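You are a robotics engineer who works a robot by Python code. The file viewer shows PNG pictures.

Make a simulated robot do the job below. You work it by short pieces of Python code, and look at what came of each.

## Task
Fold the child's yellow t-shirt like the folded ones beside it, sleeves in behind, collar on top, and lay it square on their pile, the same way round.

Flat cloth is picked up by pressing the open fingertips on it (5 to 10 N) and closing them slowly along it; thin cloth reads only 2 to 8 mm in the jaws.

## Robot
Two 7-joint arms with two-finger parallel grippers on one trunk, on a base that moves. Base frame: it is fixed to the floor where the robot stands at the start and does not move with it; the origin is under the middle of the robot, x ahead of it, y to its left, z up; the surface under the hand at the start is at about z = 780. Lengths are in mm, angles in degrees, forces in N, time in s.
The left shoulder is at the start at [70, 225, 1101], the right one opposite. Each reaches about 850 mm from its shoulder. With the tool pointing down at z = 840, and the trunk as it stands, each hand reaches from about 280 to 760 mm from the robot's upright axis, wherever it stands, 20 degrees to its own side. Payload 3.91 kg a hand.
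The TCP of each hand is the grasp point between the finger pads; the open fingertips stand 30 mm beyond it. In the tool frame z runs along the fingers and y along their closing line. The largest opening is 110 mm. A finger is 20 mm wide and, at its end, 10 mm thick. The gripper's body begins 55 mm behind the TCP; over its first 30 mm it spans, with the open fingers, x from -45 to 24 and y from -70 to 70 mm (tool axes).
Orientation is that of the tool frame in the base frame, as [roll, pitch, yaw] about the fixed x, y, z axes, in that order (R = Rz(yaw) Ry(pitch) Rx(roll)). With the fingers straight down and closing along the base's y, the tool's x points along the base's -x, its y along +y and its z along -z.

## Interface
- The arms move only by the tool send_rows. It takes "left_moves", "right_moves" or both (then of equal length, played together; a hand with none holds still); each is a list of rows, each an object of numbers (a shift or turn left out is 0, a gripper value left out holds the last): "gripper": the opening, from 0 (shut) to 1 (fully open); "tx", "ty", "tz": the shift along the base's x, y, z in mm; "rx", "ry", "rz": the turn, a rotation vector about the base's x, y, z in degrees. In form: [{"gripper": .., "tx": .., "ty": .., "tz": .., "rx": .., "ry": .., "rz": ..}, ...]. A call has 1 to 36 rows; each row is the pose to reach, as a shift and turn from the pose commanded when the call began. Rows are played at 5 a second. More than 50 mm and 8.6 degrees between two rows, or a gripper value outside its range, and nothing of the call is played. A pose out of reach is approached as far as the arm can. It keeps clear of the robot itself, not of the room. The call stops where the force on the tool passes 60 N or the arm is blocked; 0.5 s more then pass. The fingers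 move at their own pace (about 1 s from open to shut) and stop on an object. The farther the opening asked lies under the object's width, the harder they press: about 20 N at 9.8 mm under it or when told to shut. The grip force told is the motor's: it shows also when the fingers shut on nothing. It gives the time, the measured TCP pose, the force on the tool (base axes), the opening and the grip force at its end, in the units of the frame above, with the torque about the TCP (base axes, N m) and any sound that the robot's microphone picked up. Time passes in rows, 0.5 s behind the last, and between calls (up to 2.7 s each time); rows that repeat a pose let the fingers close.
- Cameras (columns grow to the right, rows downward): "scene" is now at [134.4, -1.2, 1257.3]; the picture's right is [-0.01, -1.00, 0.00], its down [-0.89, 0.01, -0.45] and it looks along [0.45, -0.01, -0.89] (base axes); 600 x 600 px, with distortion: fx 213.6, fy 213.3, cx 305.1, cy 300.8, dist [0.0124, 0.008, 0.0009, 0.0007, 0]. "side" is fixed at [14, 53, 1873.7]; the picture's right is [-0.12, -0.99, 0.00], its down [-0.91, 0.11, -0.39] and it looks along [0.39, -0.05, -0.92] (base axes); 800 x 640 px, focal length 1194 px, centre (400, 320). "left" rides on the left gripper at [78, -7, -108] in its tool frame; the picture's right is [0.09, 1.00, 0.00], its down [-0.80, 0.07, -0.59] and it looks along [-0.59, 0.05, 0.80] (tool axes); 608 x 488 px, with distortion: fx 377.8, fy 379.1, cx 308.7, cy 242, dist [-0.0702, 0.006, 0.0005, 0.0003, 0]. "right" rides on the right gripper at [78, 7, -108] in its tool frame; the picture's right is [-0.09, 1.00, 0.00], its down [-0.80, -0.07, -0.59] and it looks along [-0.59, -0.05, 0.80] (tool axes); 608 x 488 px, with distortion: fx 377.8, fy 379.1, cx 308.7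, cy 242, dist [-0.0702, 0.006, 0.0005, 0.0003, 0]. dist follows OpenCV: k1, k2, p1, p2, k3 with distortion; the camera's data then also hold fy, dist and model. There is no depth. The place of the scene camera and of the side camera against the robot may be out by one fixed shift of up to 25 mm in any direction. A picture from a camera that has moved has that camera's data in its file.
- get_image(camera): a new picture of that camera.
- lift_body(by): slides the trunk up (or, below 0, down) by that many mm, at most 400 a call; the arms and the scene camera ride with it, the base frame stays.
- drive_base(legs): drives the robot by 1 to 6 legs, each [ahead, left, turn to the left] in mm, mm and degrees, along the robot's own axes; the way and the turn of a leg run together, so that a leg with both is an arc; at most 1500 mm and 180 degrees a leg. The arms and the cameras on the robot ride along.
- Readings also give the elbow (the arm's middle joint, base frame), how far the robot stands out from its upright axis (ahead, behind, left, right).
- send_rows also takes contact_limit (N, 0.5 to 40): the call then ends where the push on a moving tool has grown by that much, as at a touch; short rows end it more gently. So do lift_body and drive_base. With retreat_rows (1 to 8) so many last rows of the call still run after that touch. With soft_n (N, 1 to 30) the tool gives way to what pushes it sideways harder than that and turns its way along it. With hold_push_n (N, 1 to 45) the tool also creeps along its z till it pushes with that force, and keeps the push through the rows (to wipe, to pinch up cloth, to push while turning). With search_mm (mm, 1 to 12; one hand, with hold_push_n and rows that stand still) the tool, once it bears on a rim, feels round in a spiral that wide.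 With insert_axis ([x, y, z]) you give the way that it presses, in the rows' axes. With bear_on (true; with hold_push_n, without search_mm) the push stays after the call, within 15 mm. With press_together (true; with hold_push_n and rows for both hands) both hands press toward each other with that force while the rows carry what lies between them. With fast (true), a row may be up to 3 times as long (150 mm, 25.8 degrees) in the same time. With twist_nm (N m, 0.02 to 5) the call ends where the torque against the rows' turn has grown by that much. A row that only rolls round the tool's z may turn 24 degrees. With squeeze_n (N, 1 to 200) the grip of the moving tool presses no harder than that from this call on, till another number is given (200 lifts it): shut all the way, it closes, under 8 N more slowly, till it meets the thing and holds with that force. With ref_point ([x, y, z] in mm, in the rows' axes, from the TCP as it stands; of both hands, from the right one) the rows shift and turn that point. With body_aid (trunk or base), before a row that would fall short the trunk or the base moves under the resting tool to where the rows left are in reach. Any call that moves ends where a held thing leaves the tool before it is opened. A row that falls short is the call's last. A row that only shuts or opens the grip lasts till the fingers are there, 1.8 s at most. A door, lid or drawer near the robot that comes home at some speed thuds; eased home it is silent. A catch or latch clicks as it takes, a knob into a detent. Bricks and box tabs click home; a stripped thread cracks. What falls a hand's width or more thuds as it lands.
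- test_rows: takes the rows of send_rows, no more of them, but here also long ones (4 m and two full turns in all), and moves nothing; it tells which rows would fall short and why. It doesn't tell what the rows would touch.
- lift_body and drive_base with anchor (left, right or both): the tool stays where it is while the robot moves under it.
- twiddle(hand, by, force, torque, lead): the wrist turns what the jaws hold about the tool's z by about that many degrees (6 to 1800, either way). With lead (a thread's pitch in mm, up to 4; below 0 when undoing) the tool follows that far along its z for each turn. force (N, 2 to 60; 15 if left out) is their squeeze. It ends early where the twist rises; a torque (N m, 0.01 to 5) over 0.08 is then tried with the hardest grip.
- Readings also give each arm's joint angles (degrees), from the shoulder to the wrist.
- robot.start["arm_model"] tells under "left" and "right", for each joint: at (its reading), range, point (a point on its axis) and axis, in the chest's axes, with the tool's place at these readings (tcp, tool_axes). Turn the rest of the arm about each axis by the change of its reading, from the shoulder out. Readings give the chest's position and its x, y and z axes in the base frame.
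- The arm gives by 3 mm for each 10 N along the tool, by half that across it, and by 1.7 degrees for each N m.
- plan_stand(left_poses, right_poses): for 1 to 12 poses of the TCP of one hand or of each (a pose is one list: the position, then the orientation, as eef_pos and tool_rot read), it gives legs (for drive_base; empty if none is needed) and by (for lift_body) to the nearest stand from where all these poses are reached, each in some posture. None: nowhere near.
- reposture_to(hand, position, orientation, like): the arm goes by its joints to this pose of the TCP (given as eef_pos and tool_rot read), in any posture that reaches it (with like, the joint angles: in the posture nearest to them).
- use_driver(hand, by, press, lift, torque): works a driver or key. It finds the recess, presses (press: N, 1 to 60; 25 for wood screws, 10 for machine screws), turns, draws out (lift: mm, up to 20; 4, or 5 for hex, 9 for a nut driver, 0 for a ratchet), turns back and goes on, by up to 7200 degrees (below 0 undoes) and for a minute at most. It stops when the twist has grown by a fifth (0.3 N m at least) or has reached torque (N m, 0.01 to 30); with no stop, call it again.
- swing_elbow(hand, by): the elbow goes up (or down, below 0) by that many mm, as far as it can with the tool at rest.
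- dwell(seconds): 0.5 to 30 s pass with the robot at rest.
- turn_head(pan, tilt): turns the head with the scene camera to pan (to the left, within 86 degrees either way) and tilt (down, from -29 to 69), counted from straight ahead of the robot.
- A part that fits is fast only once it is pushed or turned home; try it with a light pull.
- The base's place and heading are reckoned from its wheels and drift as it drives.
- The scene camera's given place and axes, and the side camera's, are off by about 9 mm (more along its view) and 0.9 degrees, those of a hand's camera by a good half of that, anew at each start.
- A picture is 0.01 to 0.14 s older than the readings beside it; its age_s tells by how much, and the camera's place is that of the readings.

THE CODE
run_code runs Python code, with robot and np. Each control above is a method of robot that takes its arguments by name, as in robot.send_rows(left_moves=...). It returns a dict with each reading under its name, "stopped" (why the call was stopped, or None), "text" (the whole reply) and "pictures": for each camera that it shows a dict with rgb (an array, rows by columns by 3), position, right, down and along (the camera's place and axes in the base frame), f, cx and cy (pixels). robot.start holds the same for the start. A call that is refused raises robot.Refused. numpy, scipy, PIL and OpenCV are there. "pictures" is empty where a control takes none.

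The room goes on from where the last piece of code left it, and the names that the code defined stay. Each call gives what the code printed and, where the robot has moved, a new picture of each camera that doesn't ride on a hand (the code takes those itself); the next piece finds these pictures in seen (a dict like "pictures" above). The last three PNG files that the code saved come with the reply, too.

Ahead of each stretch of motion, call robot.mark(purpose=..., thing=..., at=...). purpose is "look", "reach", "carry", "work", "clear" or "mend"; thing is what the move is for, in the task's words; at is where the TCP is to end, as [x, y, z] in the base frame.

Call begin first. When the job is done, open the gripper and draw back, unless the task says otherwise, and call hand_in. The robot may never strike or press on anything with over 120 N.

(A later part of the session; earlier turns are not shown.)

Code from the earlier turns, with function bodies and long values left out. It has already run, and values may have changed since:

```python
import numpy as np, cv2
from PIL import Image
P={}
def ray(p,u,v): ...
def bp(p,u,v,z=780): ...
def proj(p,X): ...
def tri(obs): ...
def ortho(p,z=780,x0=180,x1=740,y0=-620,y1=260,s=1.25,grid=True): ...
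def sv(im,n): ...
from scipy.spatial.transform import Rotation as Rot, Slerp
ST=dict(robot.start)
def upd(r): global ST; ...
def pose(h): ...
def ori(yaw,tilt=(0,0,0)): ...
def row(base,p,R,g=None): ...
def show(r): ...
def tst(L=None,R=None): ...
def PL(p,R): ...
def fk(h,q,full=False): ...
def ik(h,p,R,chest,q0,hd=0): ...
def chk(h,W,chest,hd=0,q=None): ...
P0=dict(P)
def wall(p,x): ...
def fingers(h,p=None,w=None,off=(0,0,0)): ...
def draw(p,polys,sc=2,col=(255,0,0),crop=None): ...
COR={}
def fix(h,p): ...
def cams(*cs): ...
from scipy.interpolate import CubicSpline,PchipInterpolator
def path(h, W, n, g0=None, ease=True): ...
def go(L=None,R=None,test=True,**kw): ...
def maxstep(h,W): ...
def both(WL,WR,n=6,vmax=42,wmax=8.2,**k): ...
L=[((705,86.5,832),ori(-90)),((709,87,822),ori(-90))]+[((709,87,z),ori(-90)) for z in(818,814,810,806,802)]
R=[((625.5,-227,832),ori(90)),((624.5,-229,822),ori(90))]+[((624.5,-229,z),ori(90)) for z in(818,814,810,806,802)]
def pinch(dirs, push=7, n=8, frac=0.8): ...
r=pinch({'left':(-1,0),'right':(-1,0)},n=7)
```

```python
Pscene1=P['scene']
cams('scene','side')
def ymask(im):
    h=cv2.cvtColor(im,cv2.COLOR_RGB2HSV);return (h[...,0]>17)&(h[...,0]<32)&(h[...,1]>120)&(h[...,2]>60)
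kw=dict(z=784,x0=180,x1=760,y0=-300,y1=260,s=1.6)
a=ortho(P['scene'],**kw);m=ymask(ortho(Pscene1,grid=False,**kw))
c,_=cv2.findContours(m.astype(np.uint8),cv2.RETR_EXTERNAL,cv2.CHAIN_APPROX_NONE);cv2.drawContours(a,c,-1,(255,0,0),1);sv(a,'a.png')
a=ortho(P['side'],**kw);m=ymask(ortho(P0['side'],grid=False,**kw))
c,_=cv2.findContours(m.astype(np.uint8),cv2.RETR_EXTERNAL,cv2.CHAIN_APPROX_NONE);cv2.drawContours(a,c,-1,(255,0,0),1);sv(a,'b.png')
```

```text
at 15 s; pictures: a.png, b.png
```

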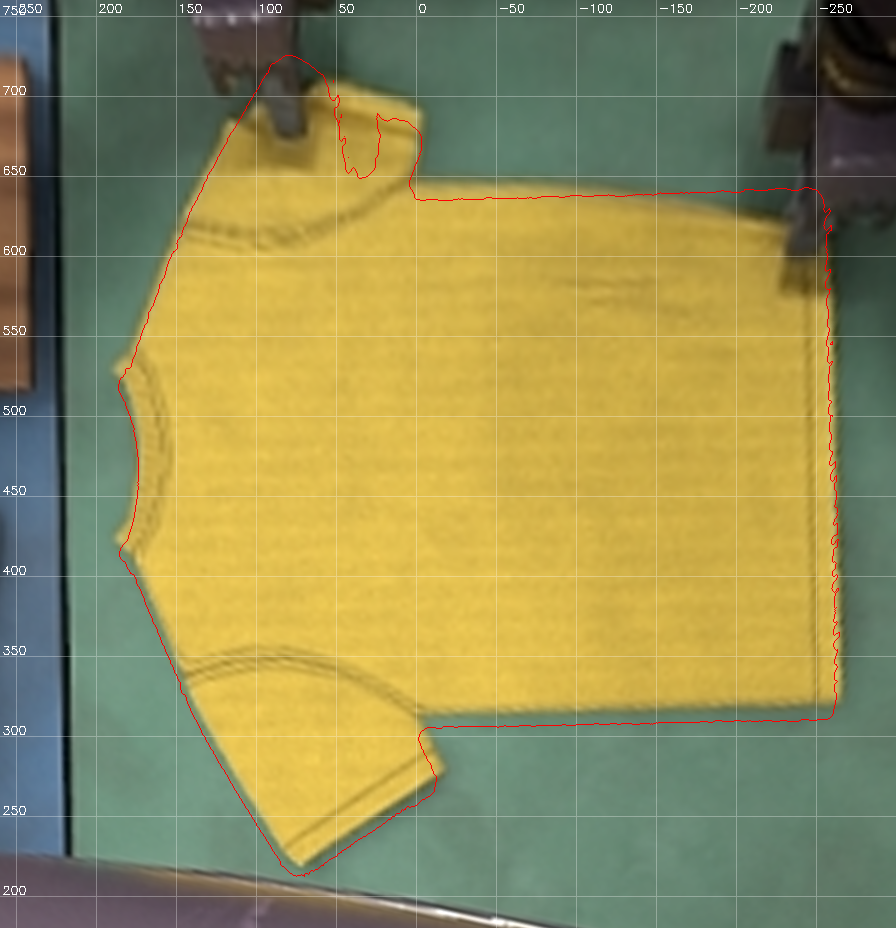

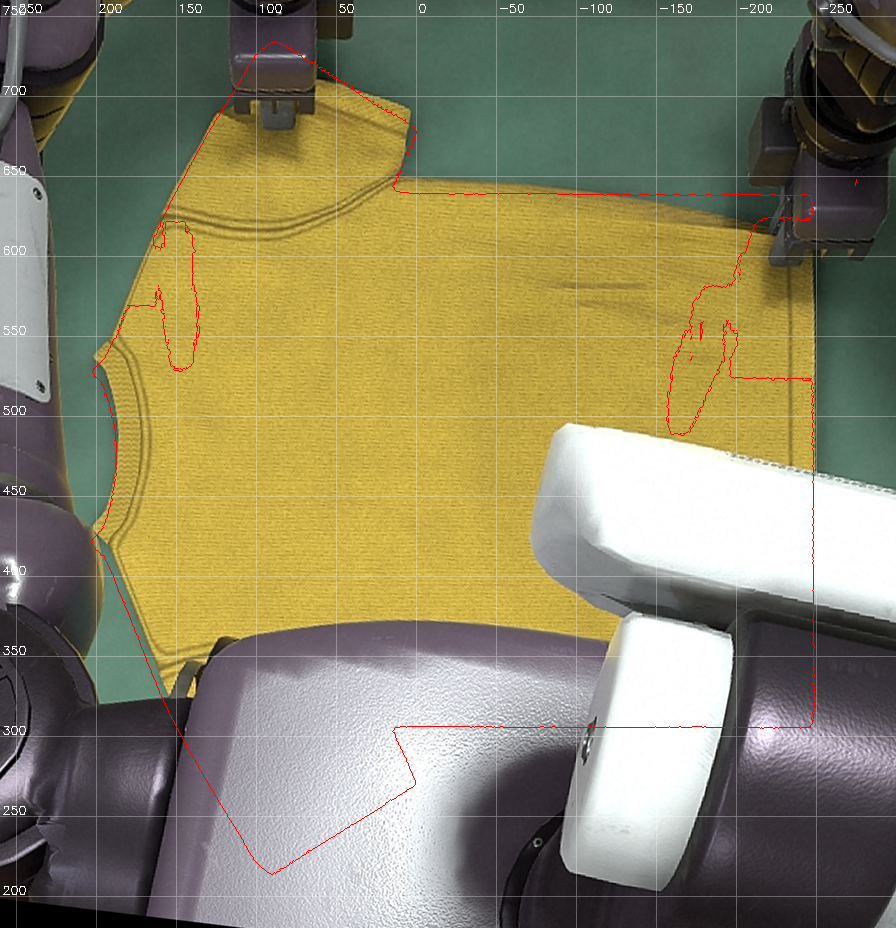

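```python
def tip(T,R,g=None): return (np.array(T,float)-R.apply([0,0,30]),R,g)
def tipnow(h):
    p,R=pose(h);return p+R.apply([0,0,30])
Lw=[tip((688,87,815),ori(-90,(0,-2,0))),tip((650,87,868),ori(-90,(0,-10,0))),tip((605,87,893),ori(-90,(0,-19,0))),tip((560,87,896),ori(-90,(0,-27,0)))]
Rw=[tip((611,-229,795),ori(90,(0,-2,0))),tip((599,-229,813),ori(90,(0,-10,0))),tip((585,-229,824),ori(90,(0,-19,0))),tip((571,-229,828),ori(90,(0,-27,0)))]
def sync(WL,WR,n,s=None,ease=True):
    # both hands pass their waypoints at the same moments
    out=[]
    for h,W in(('left',WL),('right',WR)):
        if not W: out.append(None);continue
        p0,Rs=pose(h);ps=np.array([p0]+[w[0] for w in W]);rv=np.array([np.zeros(3)]+[(w[1]*Rs.inv()).as_rotvec(degrees=True) for w in W])
        ss=np.linspace(0,1,len(ps)) if s is None else np.r_[0,np.cumsum(s)]/np.sum(s)
        gs=[ST[h+'_width']]+[w[2] for w in W]
        t=np.arange(1,n+1)/n
        if ease:t=0.5*t+0.5*(0.5-0.5*np.cos(np.pi*t))
        fp=PchipInterpolator(ss,ps);fr=PchipInterpolator(ss,rv)
        out.append([(fp(u),Rot.from_rotvec(fr(u),degrees=True)*Rs,None if any(g is None for g in gs) else float(np.interp(u,ss,gs))) for u in t])
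    return out
tst(L=Lw+[tip((477,87,798),ori(-90,(0,-48,0))),tip((420,87,850),ori(-90,(0,-48,0)))]);tst(R=Rw+[tip((557,-229,798),ori(90,(0,-48,0)))])
robot.mark(purpose='work',thing="yellow t-shirt: fold far side and sleeve in",at=[455,87,818])
L,R=sync(Lw,Rw,12,s=[0.8,1.2,1,1])
go(L,R)
def look(*cs):
    cams('left','right','scene','side')
    sv(np.hstack([P['left']['rgb'],P['right']['rgb']]),'a.png')
look()
```

```text
every row is in reach 

every row is in reach 

stopped None
time_s 18.2
left_eef_pos [545.2, 87.2, 920.4]
left_tool_rot [153.3, -0.4, 89.8]
left_ft_force [0.8, 2.0, 0.5]
left_width 4.7
left_gripper_force 3.4
right_eef_pos [553.1, -228.9, 852.1]
right_tool_rot [-153.1, 0.2, -90.1]
right_ft_force [2.0, 0.9, 1.6]
right_width 5.1
right_gripper_force 4.2
robot x, y, heading [44.4, -21.8, -11.7]
chest position [49.1, -24.5, 1259.6]
at 18 s; pictures: scene, side, a.png
```

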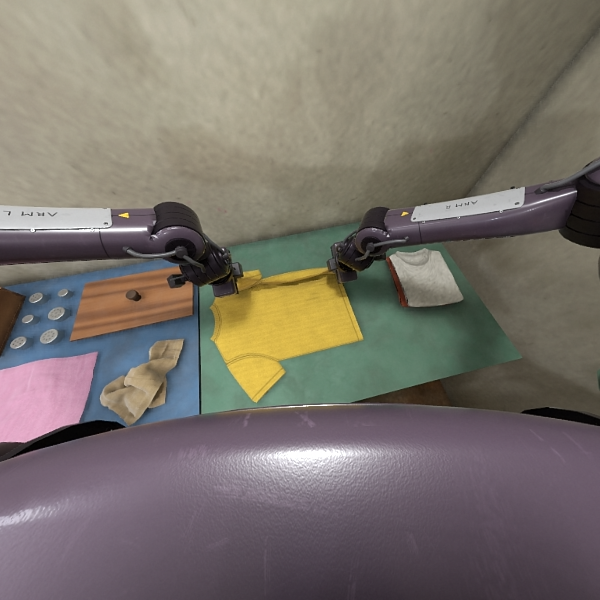

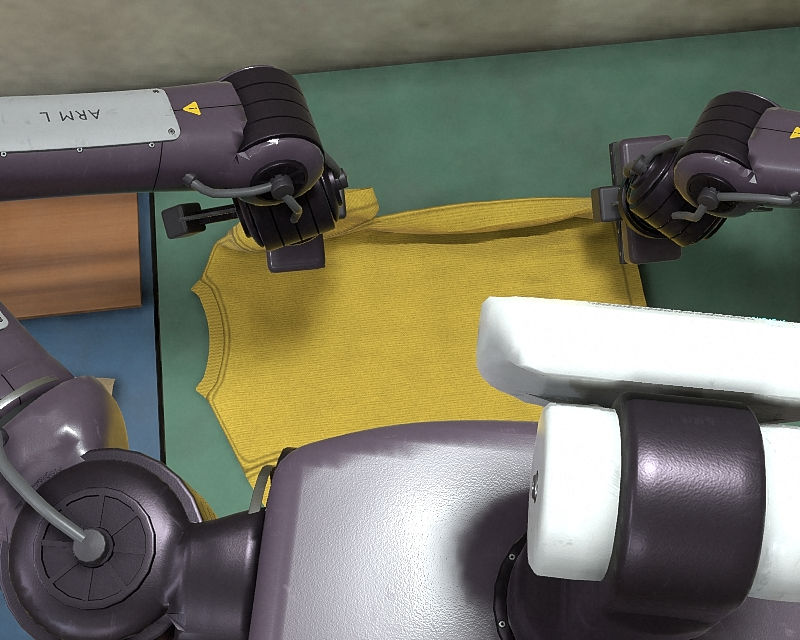

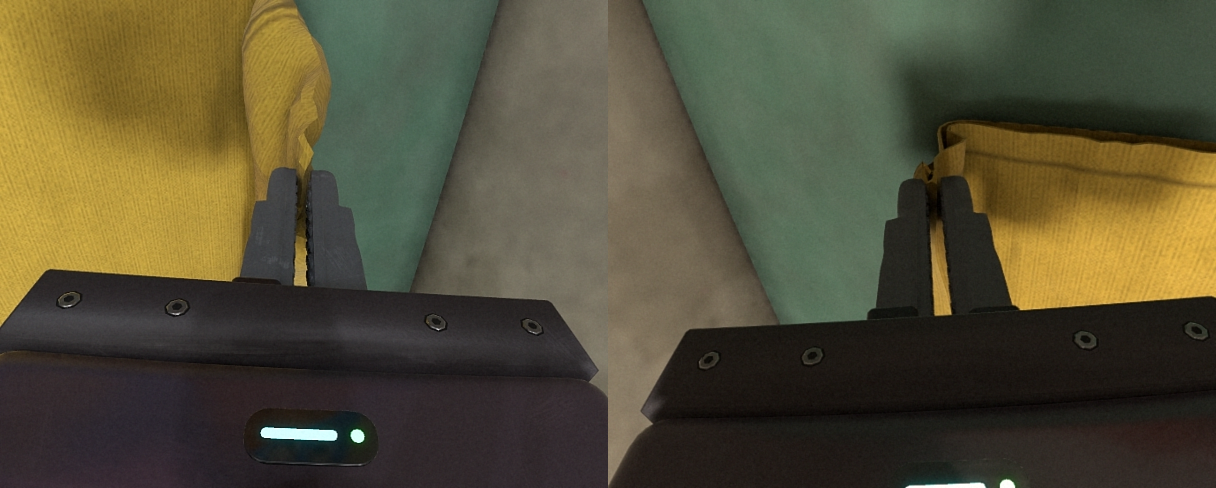

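```python
def zoom(c,box,s,n,gam=1):
    im=Image.fromarray(P[c]['rgb']).crop(box);im=im.resize((int(im.width*s),int(im.height*s)),Image.LANCZOS)
    if gam!=1: im=im.point(lambda v:255*(v/255)**gam)
    im.save(n)
zoom('side',(180,140,660,320),3,'a.png');zoom('scene',(195,235,375,345),7,'b.png');zoom('right',(260,90,460,260),5,'c.png',0.7)
```

```text
at 18 s; pictures: a.png, b.png, c.png
```

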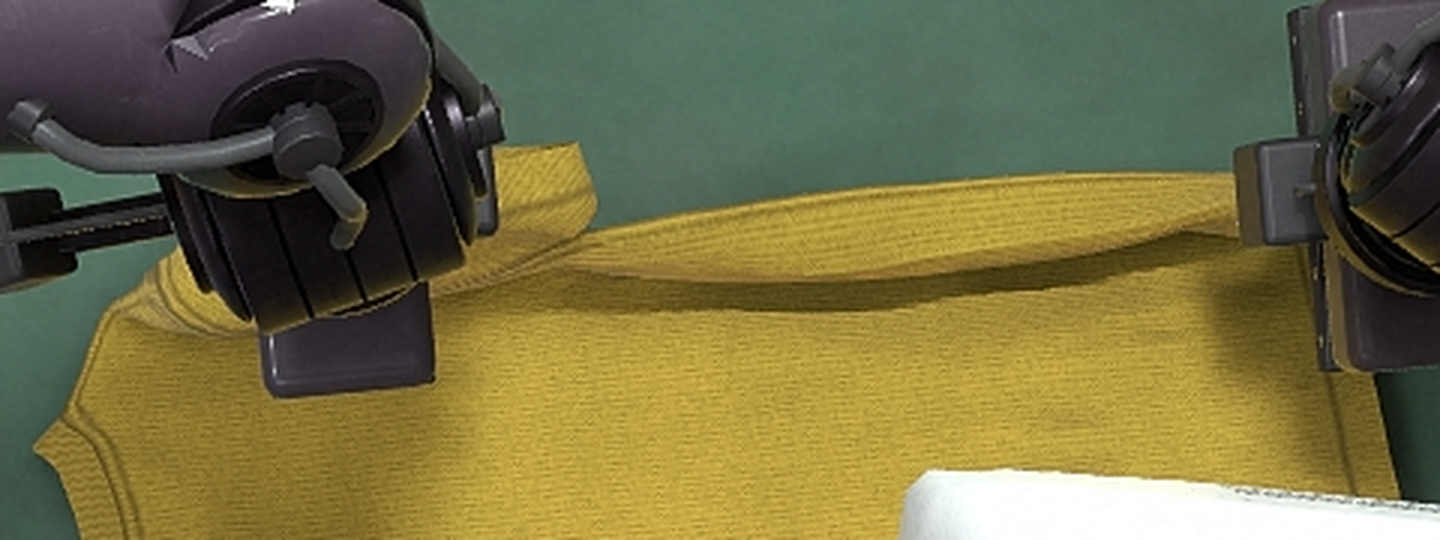

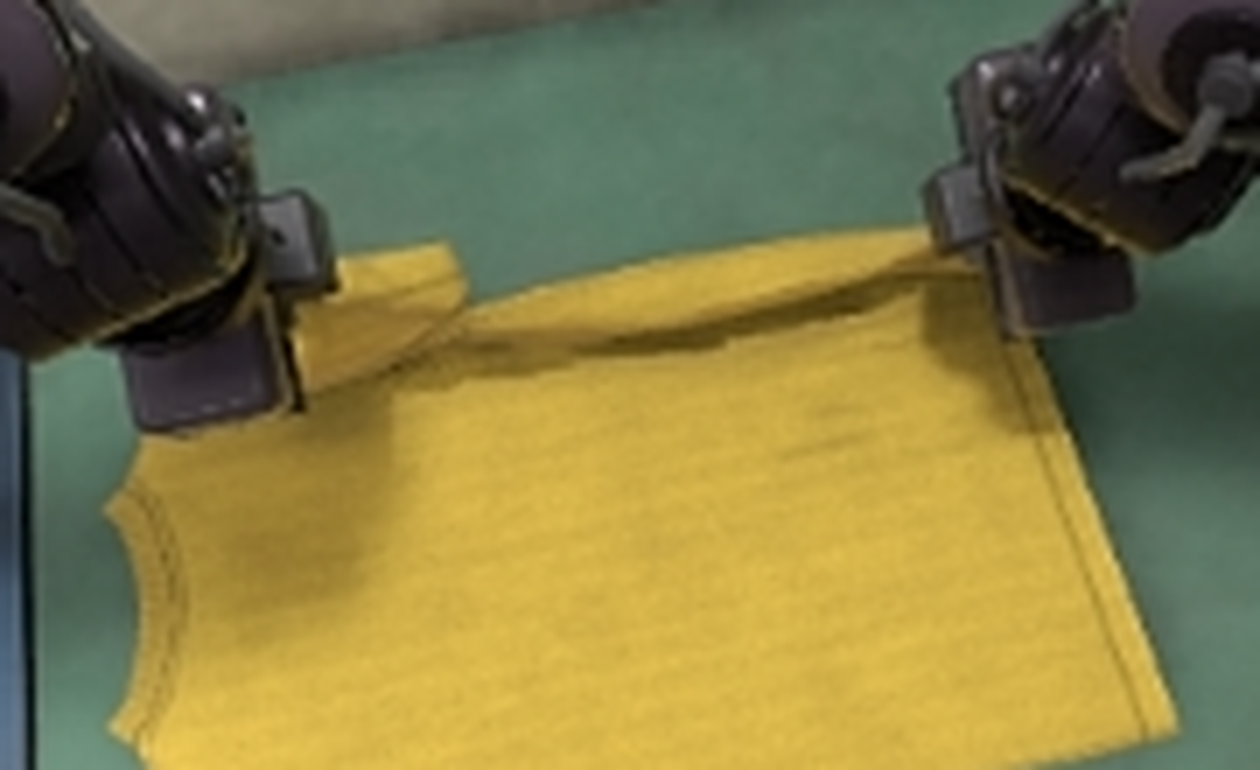

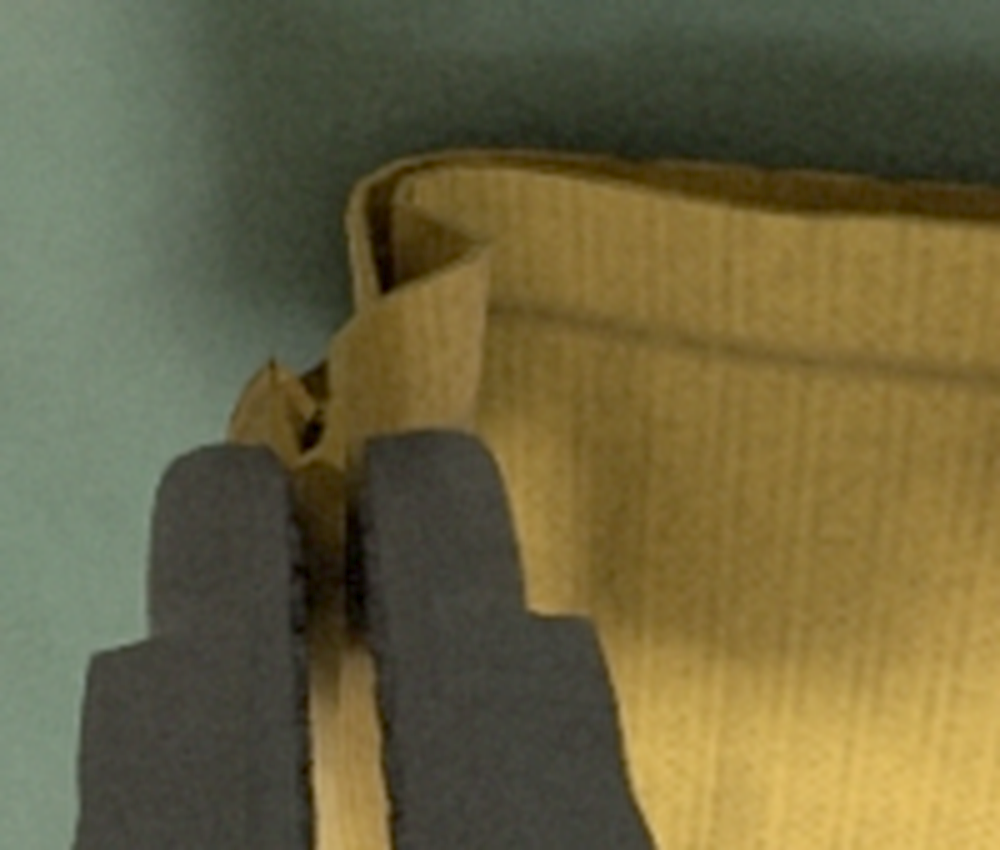

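```python
look()
def bpy(p,u,v,y):
    o,r=ray(p,u,v);return o+r*(y-o[1])/r[1]
R=P['right']
print('tips',tipnow('left'),tipnow('right'))
for n,(a,b) in dict(base2=(990,188),base1=(650,160),base0=(450,150),bend=(355,190),mid=(355,305),under=(330,365),corner=(272,362),pleat=(488,240)).items():
    print(n,bpy(R,260+a/5,90+b/5,-245),bpy(R,260+a/5,90+b/5,-240))
for z in(784,810,830,850):
    print(z,'edge',bp(P['side'],450,204,z),'belly',bp(P['side'],450,233,z),'pit',bp(P['side'],377,217,z),'cuff',bp(P['side'],373,188,z))
print('collar',bp(P['side'],191,290,784),bp(P['side'],196,390,784))
zoom('left',(200,0,400,220),4,'b.png',0.8)
```

```text
tips [558.7  87.3 893.6] [ 566.7 -228.8  825.3]
base2 [ 523.9 -245.   778.5] [ 525.4 -240.   764.8]
base1 [ 554.  -245.   778.8] [ 558.1 -240.   765.2]
base0 [ 573.2 -245.   780.3] [ 578.8 -240.   766.8]
bend [ 577.8 -245.   792.3] [ 583.8 -240.   779.8]
mid [ 567.  -245.   816.3] [ 572.1 -240.   805.8]
under [ 564.2 -245.   827.2] [ 569.1 -240.   817.5]
corner [ 568.8 -245.   827.9] [ 574.  -240.   818.3]
pleat [ 561.5 -245.   800.8] [ 566.2 -240.   789. ]
784 edge [602.5 -70.5 784. ] belly [569.1 -65.9 784. ] pit [596.5   6.3 784. ] cuff [631.    6.6 784. ]
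810 edge [588.5 -67.6 810. ] belly [555.8 -63.1 810. ] pit [582.6   7.4 810. ] cuff [616.3   7.7 810. ]
830 edge [577.7 -65.3 830. ] belly [545.7 -60.9 830. ] pit [571.9   8.3 830. ] cuff [604.9   8.5 830. ]
850 edge [566.9 -63.  850. ] belly [535.5 -58.7 850. ] pit [561.2   9.1 850. ] cuff [593.6   9.4 850. ]
collar [536.7 201.  784. ] [429.4 201.7 784. ]
at 18 s; pictures: a.png, b.png
```

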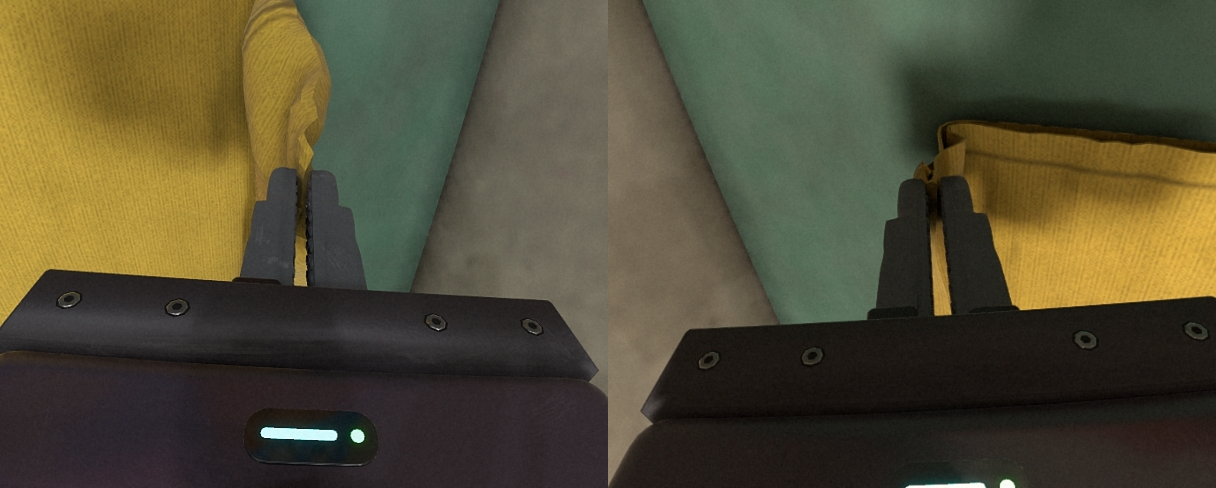

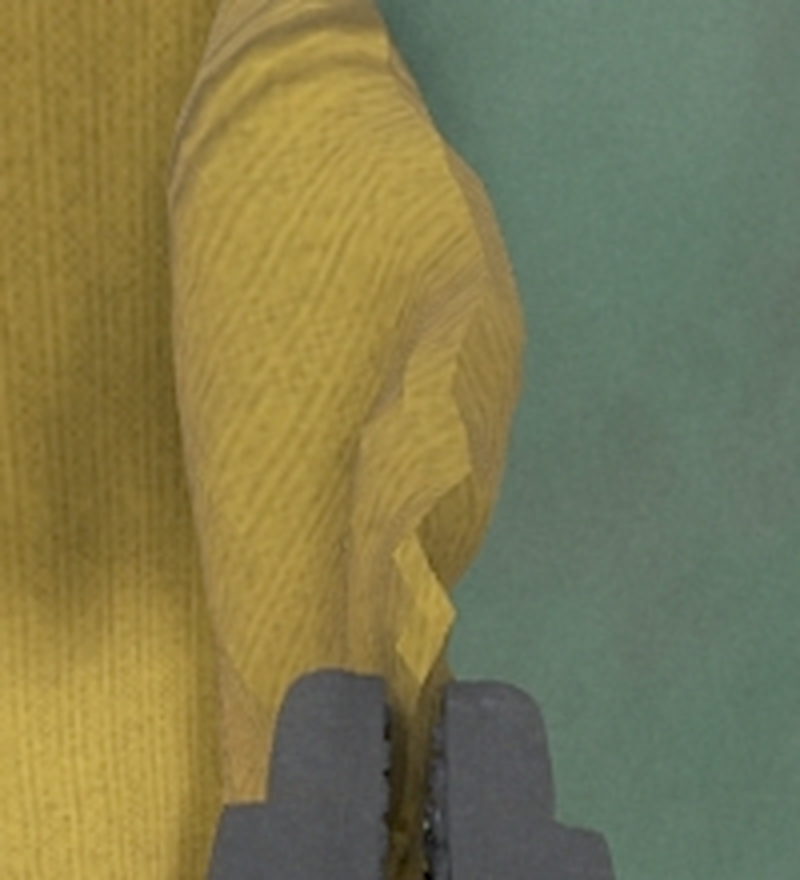

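```python
Lw=[tip((520,92,882),ori(-90,(0,-37,0))),tip((485,95,848),ori(-90,(0,-46,0))),tip((469,94,815),ori(-90,(0,-50,0))),tip((467,92,801),ori(-90,(0,-50,0)))]
Rw=[tip((555,-233,821),ori(90,(0,-37,0))),tip((544,-235,813),ori(90,(0,-46,0))),tip((540,-234,804),ori(90,(0,-50,0))),tip((540,-232,799),ori(90,(0,-50,0)))]
L,R=sync(Lw,Rw,11,s=[1,1,1,0.6])
go(L,R);look();print(tipnow('left'),tipnow('right'))
zoom('side',(180,140,660,380),2.5,'b.png');zoom('scene',(195,235,375,375),6,'c.png')
```

```text
stopped None
time_s 21.0
left_eef_pos [443.7, 91.7, 821.0]
left_tool_rot [130.1, 0.1, 90.1]
left_ft_force [0.7, 1.4, 2.9]
left_width 4.3
left_gripper_force 3.2
right_eef_pos [517.5, -232.4, 818.9]
right_tool_rot [-129.9, -0.1, -89.9]
right_ft_force [-0.5, 1.3, 1.6]
right_width 5.1
right_gripper_force 3.9
robot x, y, heading [44.4, -21.8, -11.7]
chest position [48.2, -25.0, 1259.9]
[466.6  91.7 801.7] [ 540.5 -232.4  799.7]
at 21 s; pictures: scene, side, a.png, b.png, c.png
```

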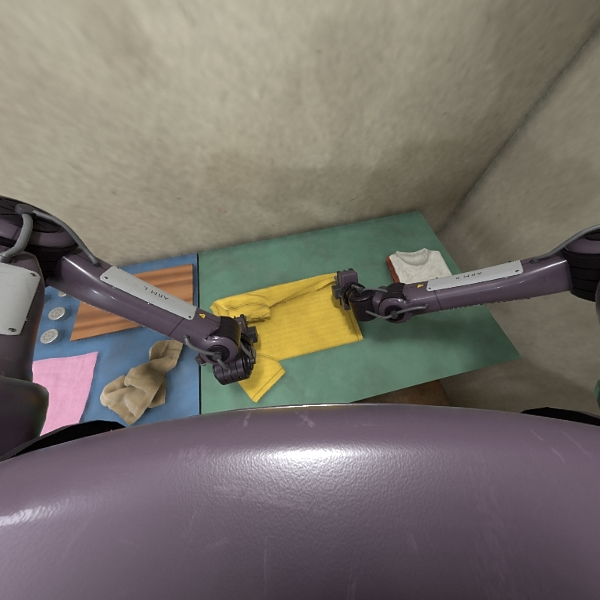

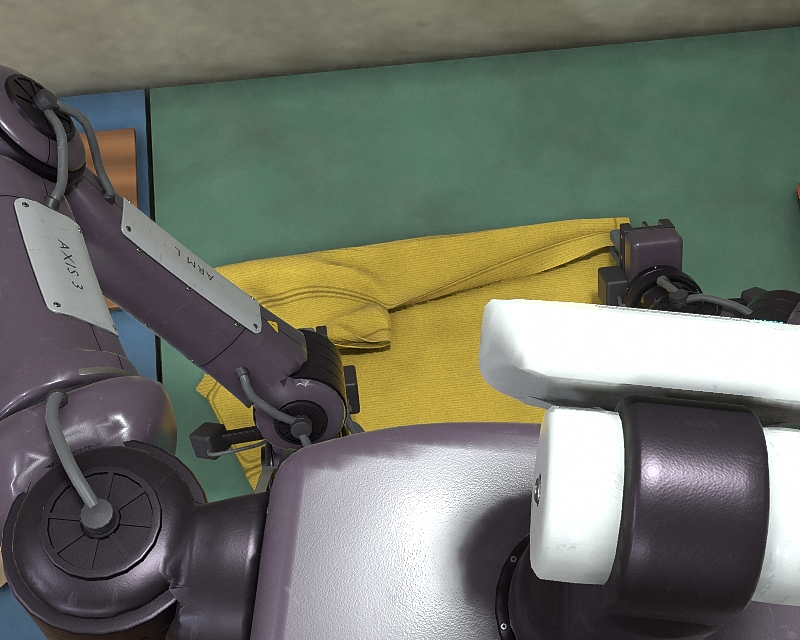

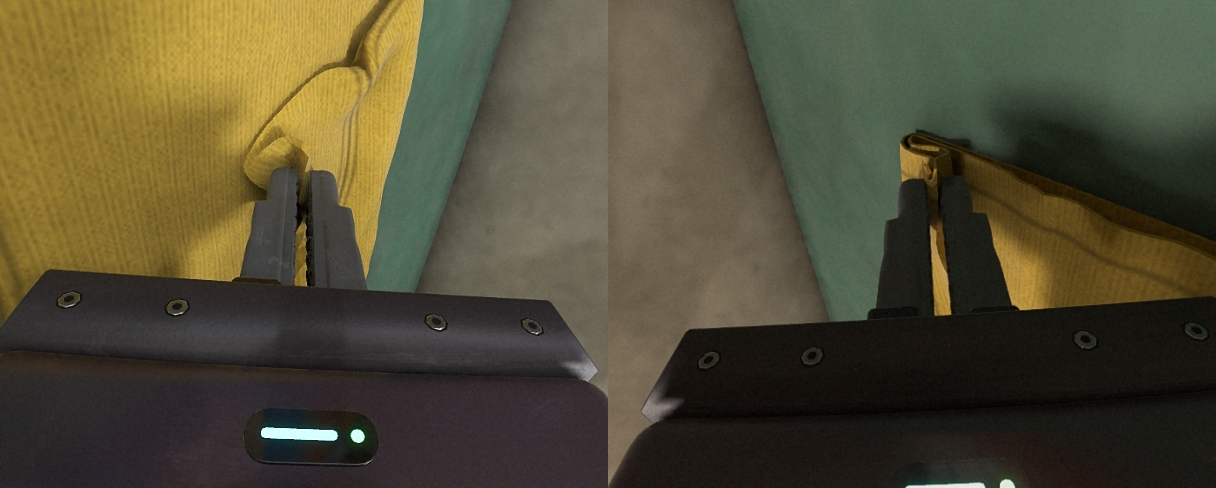

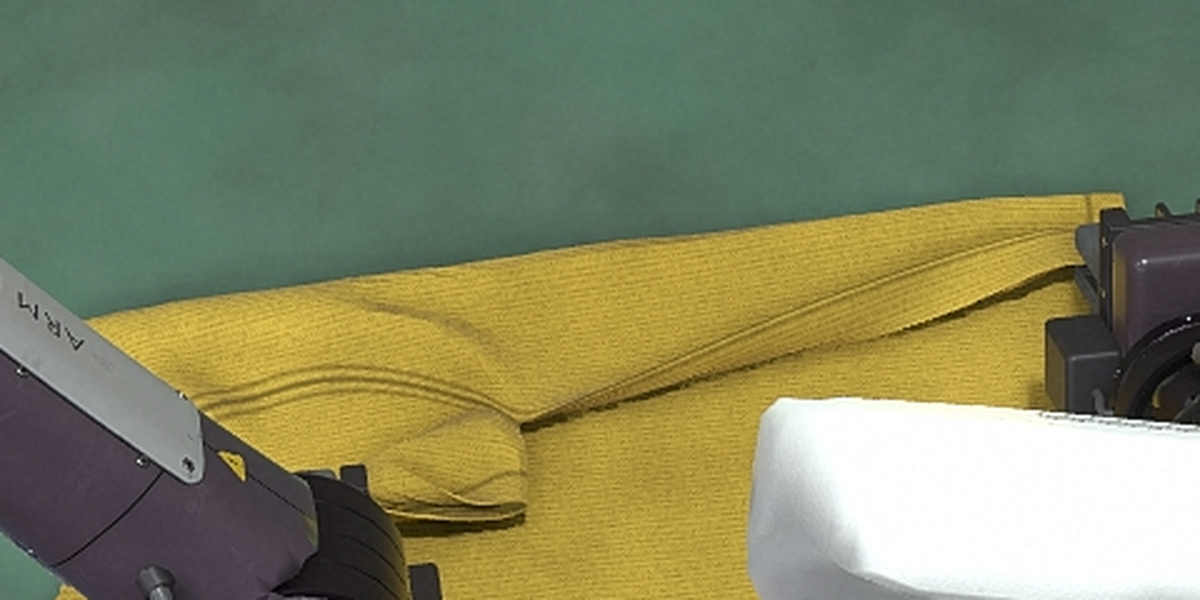

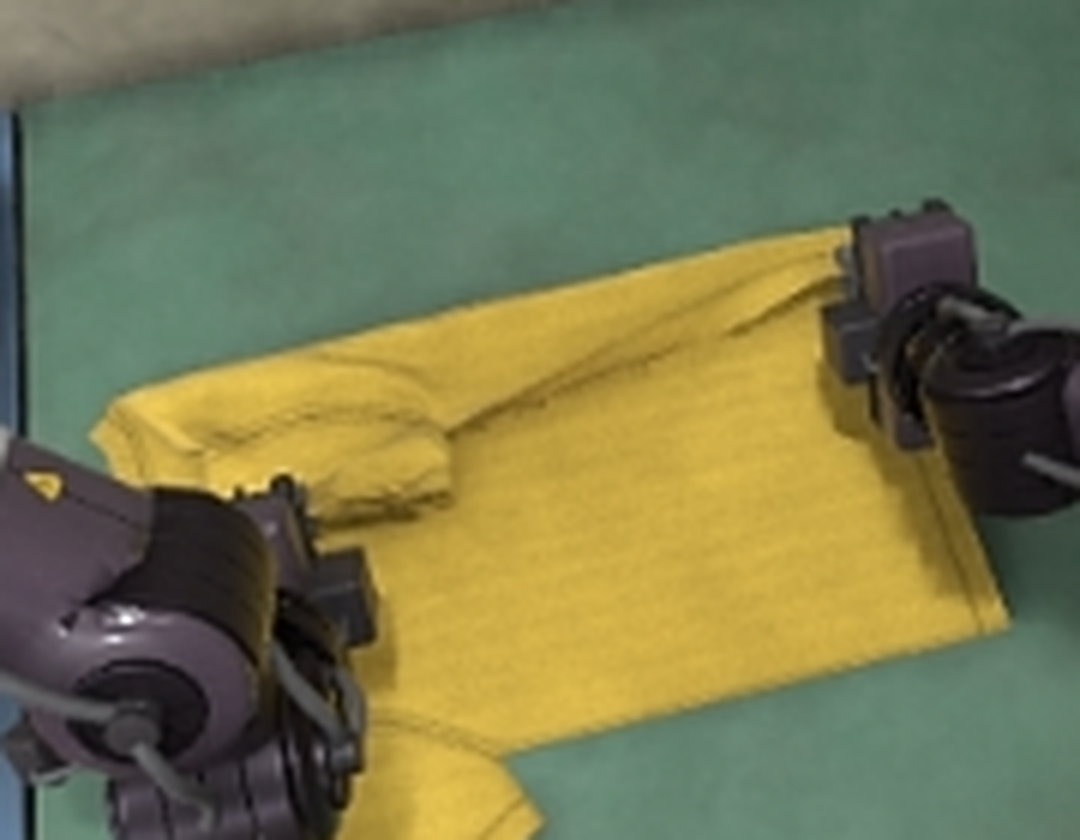

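```python
for uv in[(220,266),(300,255),(400,242),(500,228),(570,219),(629,217)]:print(bp(P['side'],*uv,790))
print('collar',bp(P['side'],196,388,784),'pit',bp(P['side'],389,308,792))
kw=dict(z=788,x0=180,x1=700,y0=-300,y1=260,s=1.6)
sv(ortho(P['scene'],**kw),'a.png')
zoom('right',(270,110,400,230),8,'b.png',0.7)
```

```text
[556.9 169.8 790. ]
[559.5  88.7 790. ]
[562.  -13.4 790. ]
[ 565.6 -116.7  790. ]
[ 567.2 -189.5  790. ]
[ 562.2 -250.   790. ]
collar [431.5 201.6 784. ] pit [489.6   6.3 792. ]
at 21 s; pictures: a.png, b.png
```

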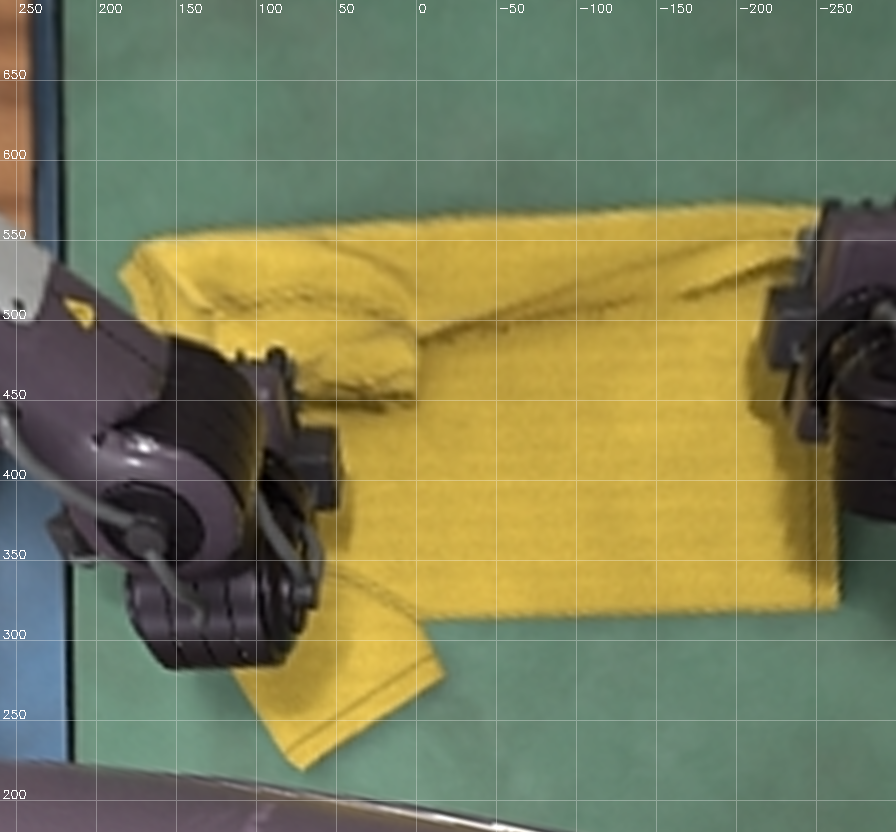

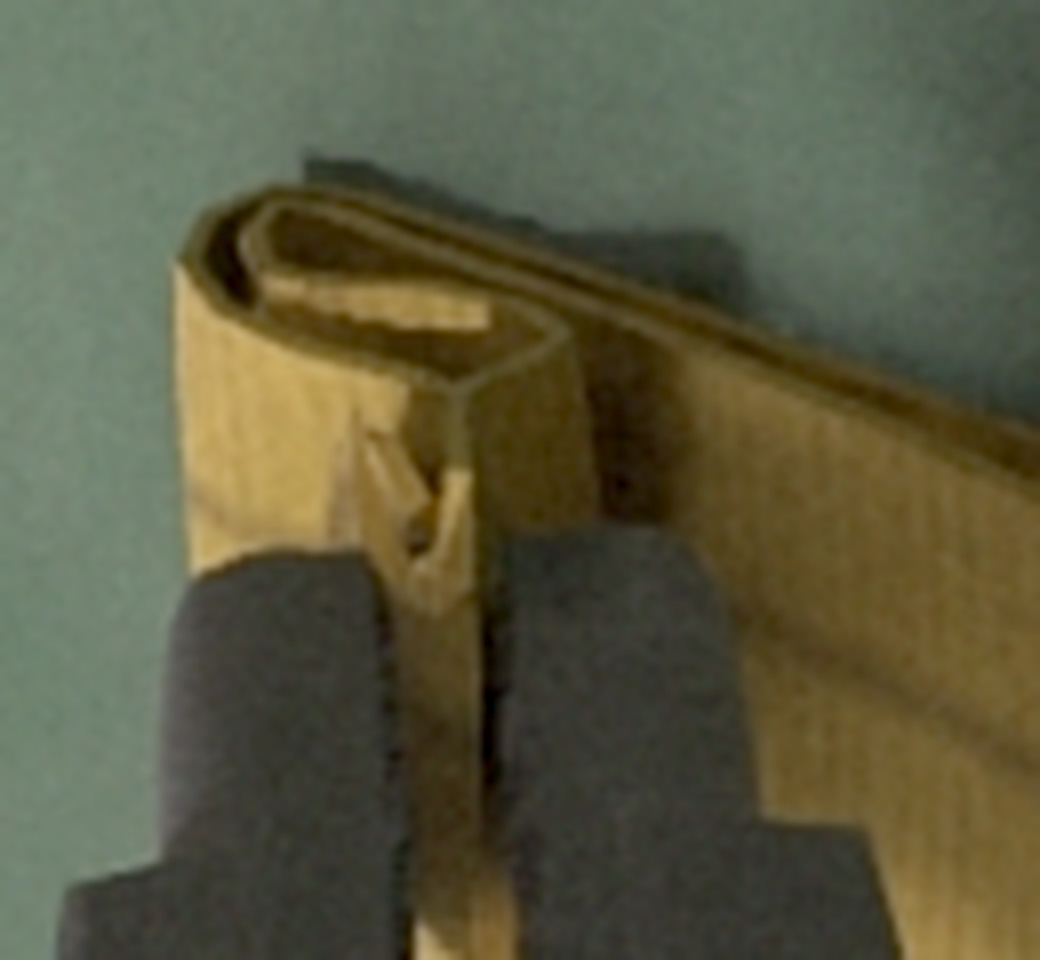

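```python
robot.mark(purpose='mend',thing="yellow t-shirt: shift far fold outward",at=[590,89,898])
Lw=[tip((490,92,840),ori(-90,(0,-46,0))),tip((535,91,872),ori(-90,(0,-38,0))),tip((578,90,879),ori(-90,(0,-32,0))),tip((600,90,869),ori(-90,(0,-28,0)))]
Rw=[tip((547,-232,810),ori(90,(0,-46,0))),tip((562,-232,819),ori(90,(0,-38,0))),tip((578,-232,821),ori(90,(0,-32,0))),tip((589,-232,816),ori(90,(0,-28,0)))]
L,R=sync(Lw,Rw,10,s=[1,1,1,0.7])
go(L,R);look();print(tipnow('left'),tipnow('right'))
zoom('side',(180,140,660,380),2.5,'b.png');zoom('scene',(195,235,375,375),6,'c.png')
def camat(h,pos,rpy):
    R=Rot.from_euler('xyz',rpy,degrees=True);Rs=Rot.from_euler('xyz',robot.start[h+'_tool_rot'],degrees=True);p=dict(P0[h]);x=COR[h]
    p['position']=np.array(pos)+R.apply(Rs.inv().apply(p['position']-robot.start[h+'_eef_pos'])+x[:3])
    for k in('right','down','along'):p[k]=(R*Rot.from_rotvec(x[3:],degrees=True)*Rs.inv()).apply(p[k])
    return p
Ra=camat('right',robot.start['right_eef_pos'],robot.start['right_tool_rot']);Rb=camat('right',[404.3,-282.2,1038.7],[179.9,-0.1,168.1])
print(tri([(Ra,86.5,270),(Rb,213,287)]),tri([(Ra,109,258),(Rb,236,268)]),tri([(Ra,47,87),(Rb,169,107)]))
for z in(805,815):print(z,bp(Rb,169,107,z),bp(Rb,7,149,z),bp(Rb,236,268,z),bp(Rb,92,284,z),bp(Rb,213,287,z))
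```

```text
stopped None
time_s 23.7
left_eef_pos [586.5, 89.9, 895.5]
left_tool_rot [151.9, 0.1, 90.0]
left_ft_force [-0.8, 1.0, 1.0]
left_width 4.3
left_gripper_force 3.4
right_eef_pos [574.7, -231.4, 842.5]
right_tool_rot [-152.3, 0.0, -90.2]
right_ft_force [-1.2, 1.8, 3.2]
right_width 5.1
right_gripper_force 2.8
robot x, y, heading [44.4, -21.8, -11.7]
chest position [49.5, -24.6, 1260.2]
[600.6  89.9 869. ] [ 588.6 -231.4  815.9]
[ 584.2 -462.9  819.3] [ 562.6 -422.5  825.6] [ 383.4 -409.8  818.2]
805 [ 386.1 -415.6  805. ] [ 370.  -591.7  805. ] [ 577.  -432.4  805. ] [ 548.7 -617.   805. ] [ 596.7 -471.9  805. ]
815 [ 384.4 -411.2  815. ] [ 368.8 -582.1  815. ] [ 569.7 -427.5  815. ] [ 542.2 -606.7  815. ] [ 588.9 -465.9  815. ]
at 24 s; pictures: scene, side, a.png, b.png, c.png
```

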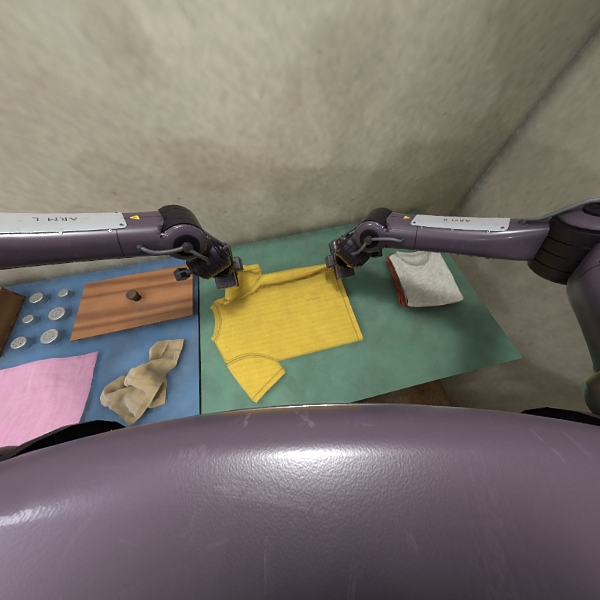

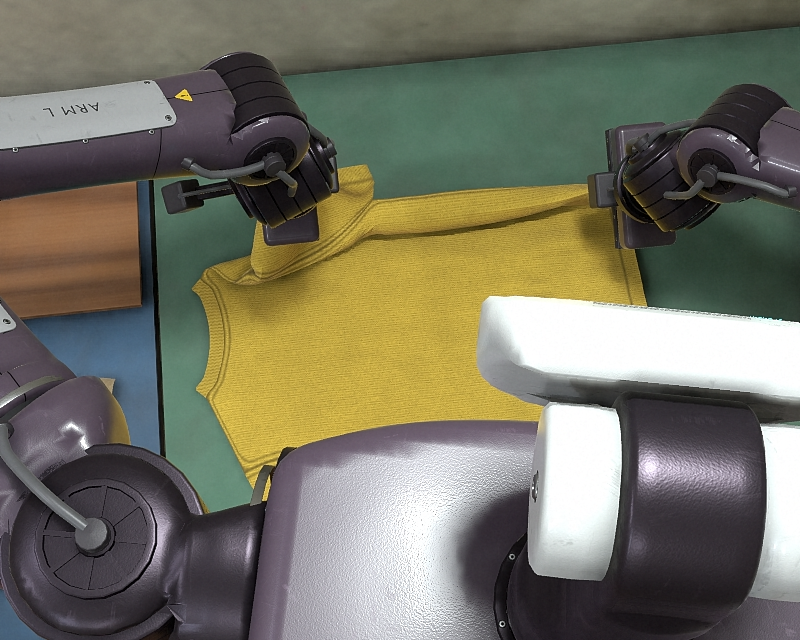

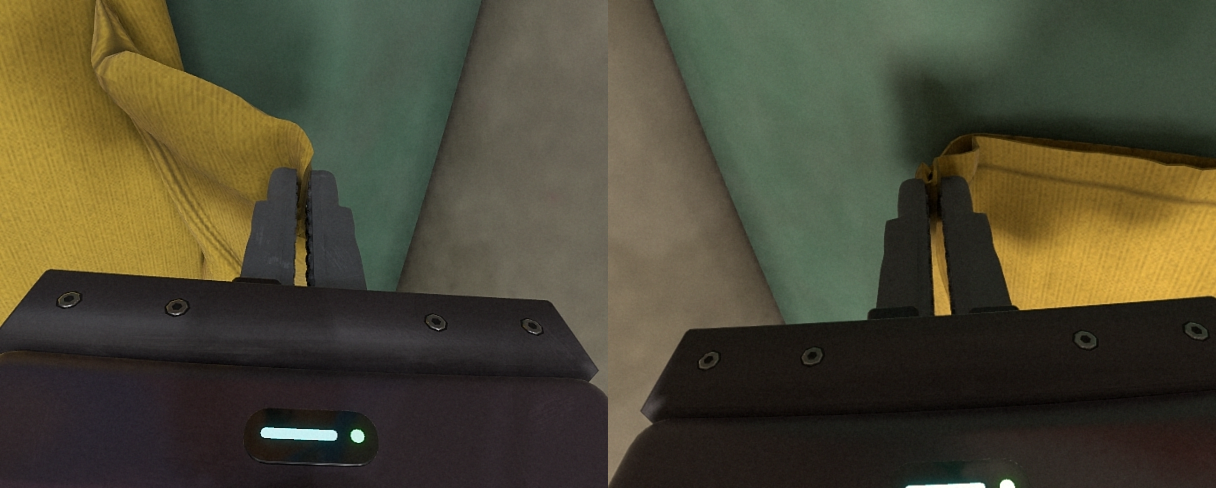

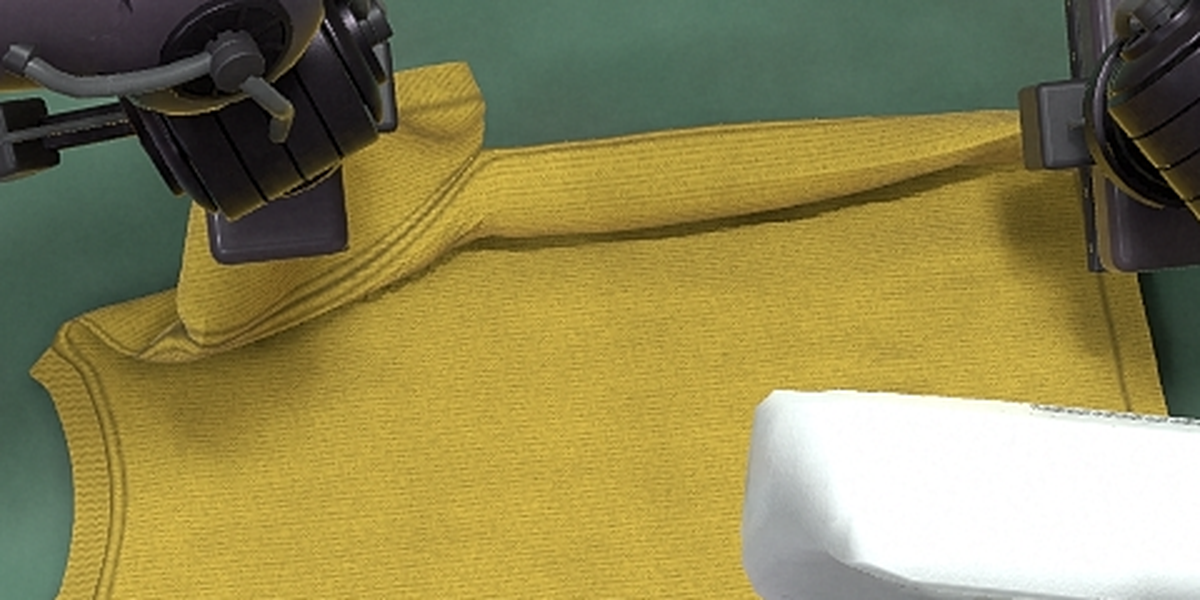

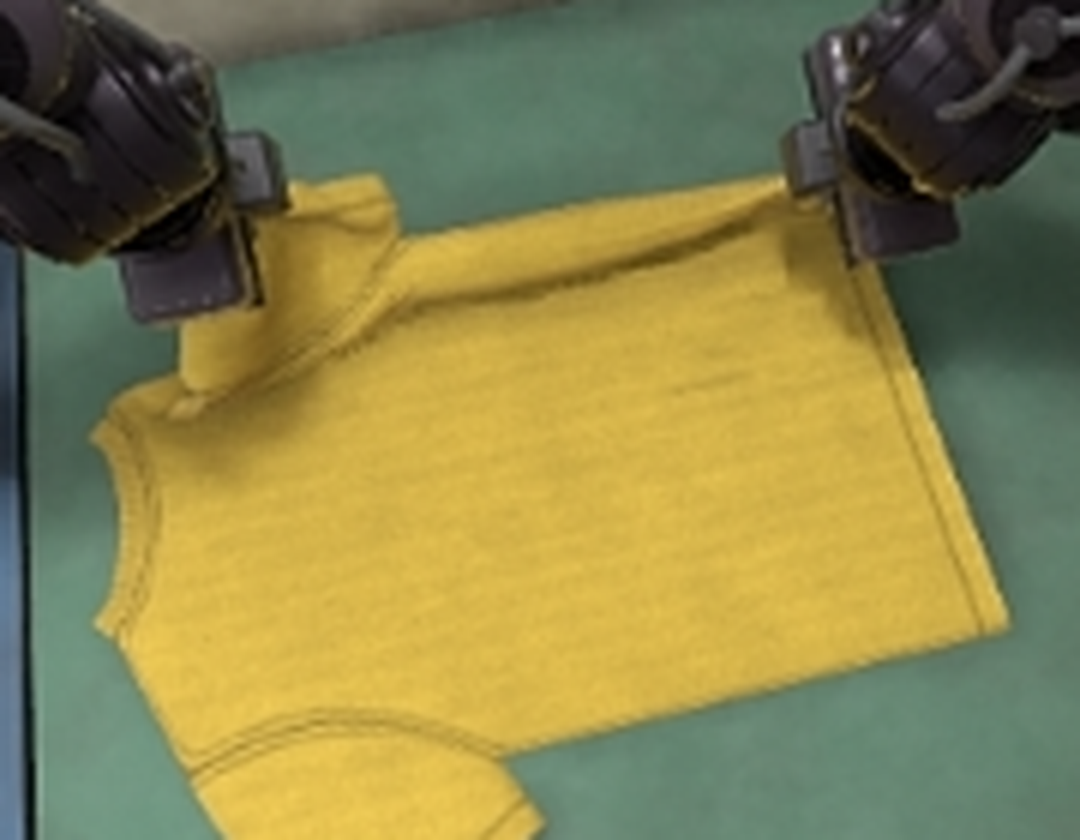

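```python
robot.mark(purpose='mend',thing="yellow t-shirt: draw far side flat again",at=[684,88,842])
Lw=[tip((645,89,856),ori(-90,(0,-23,0))),tip((678,88,830),ori(-90,(0,-18,0))),tip((692,88,812),ori(-90,(0,-15,0)))]
Rw=[tip((601,-232,811),ori(90,(0,-23,0))),tip((611,-232,803),ori(90,(0,-18,0))),tip((616,-232,797),ori(90,(0,-15,0)))]
L,R=sync(Lw,Rw,7,s=[1,1,0.7])
go(L,R);look();print(tipnow('left'),tipnow('right'))
zoom('side',(180,100,660,340),2.5,'b.png')
print('collar',bp(P['side'],191,290,784))
```

```text
stopped None
time_s 26.0
left_eef_pos [684.0, 87.5, 840.3]
left_tool_rot [164.9, 0.0, 90.0]
left_ft_force [-1.1, 0.5, 2.1]
left_width 4.3
left_gripper_force 3.2
right_eef_pos [608.1, -232.0, 825.8]
right_tool_rot [-164.6, -0.1, -89.7]
right_ft_force [-0.2, 0.4, 1.6]
right_width 4.7
right_gripper_force 3.0
robot x, y, heading [44.4, -21.8, -11.7]
chest position [50.0, -24.6, 1259.3]
[691.8  87.5 811.3] [ 616.1 -232.   796.9]
collar [536.7 201.  784. ]
at 26 s; pictures: scene, side, a.png, b.png
```

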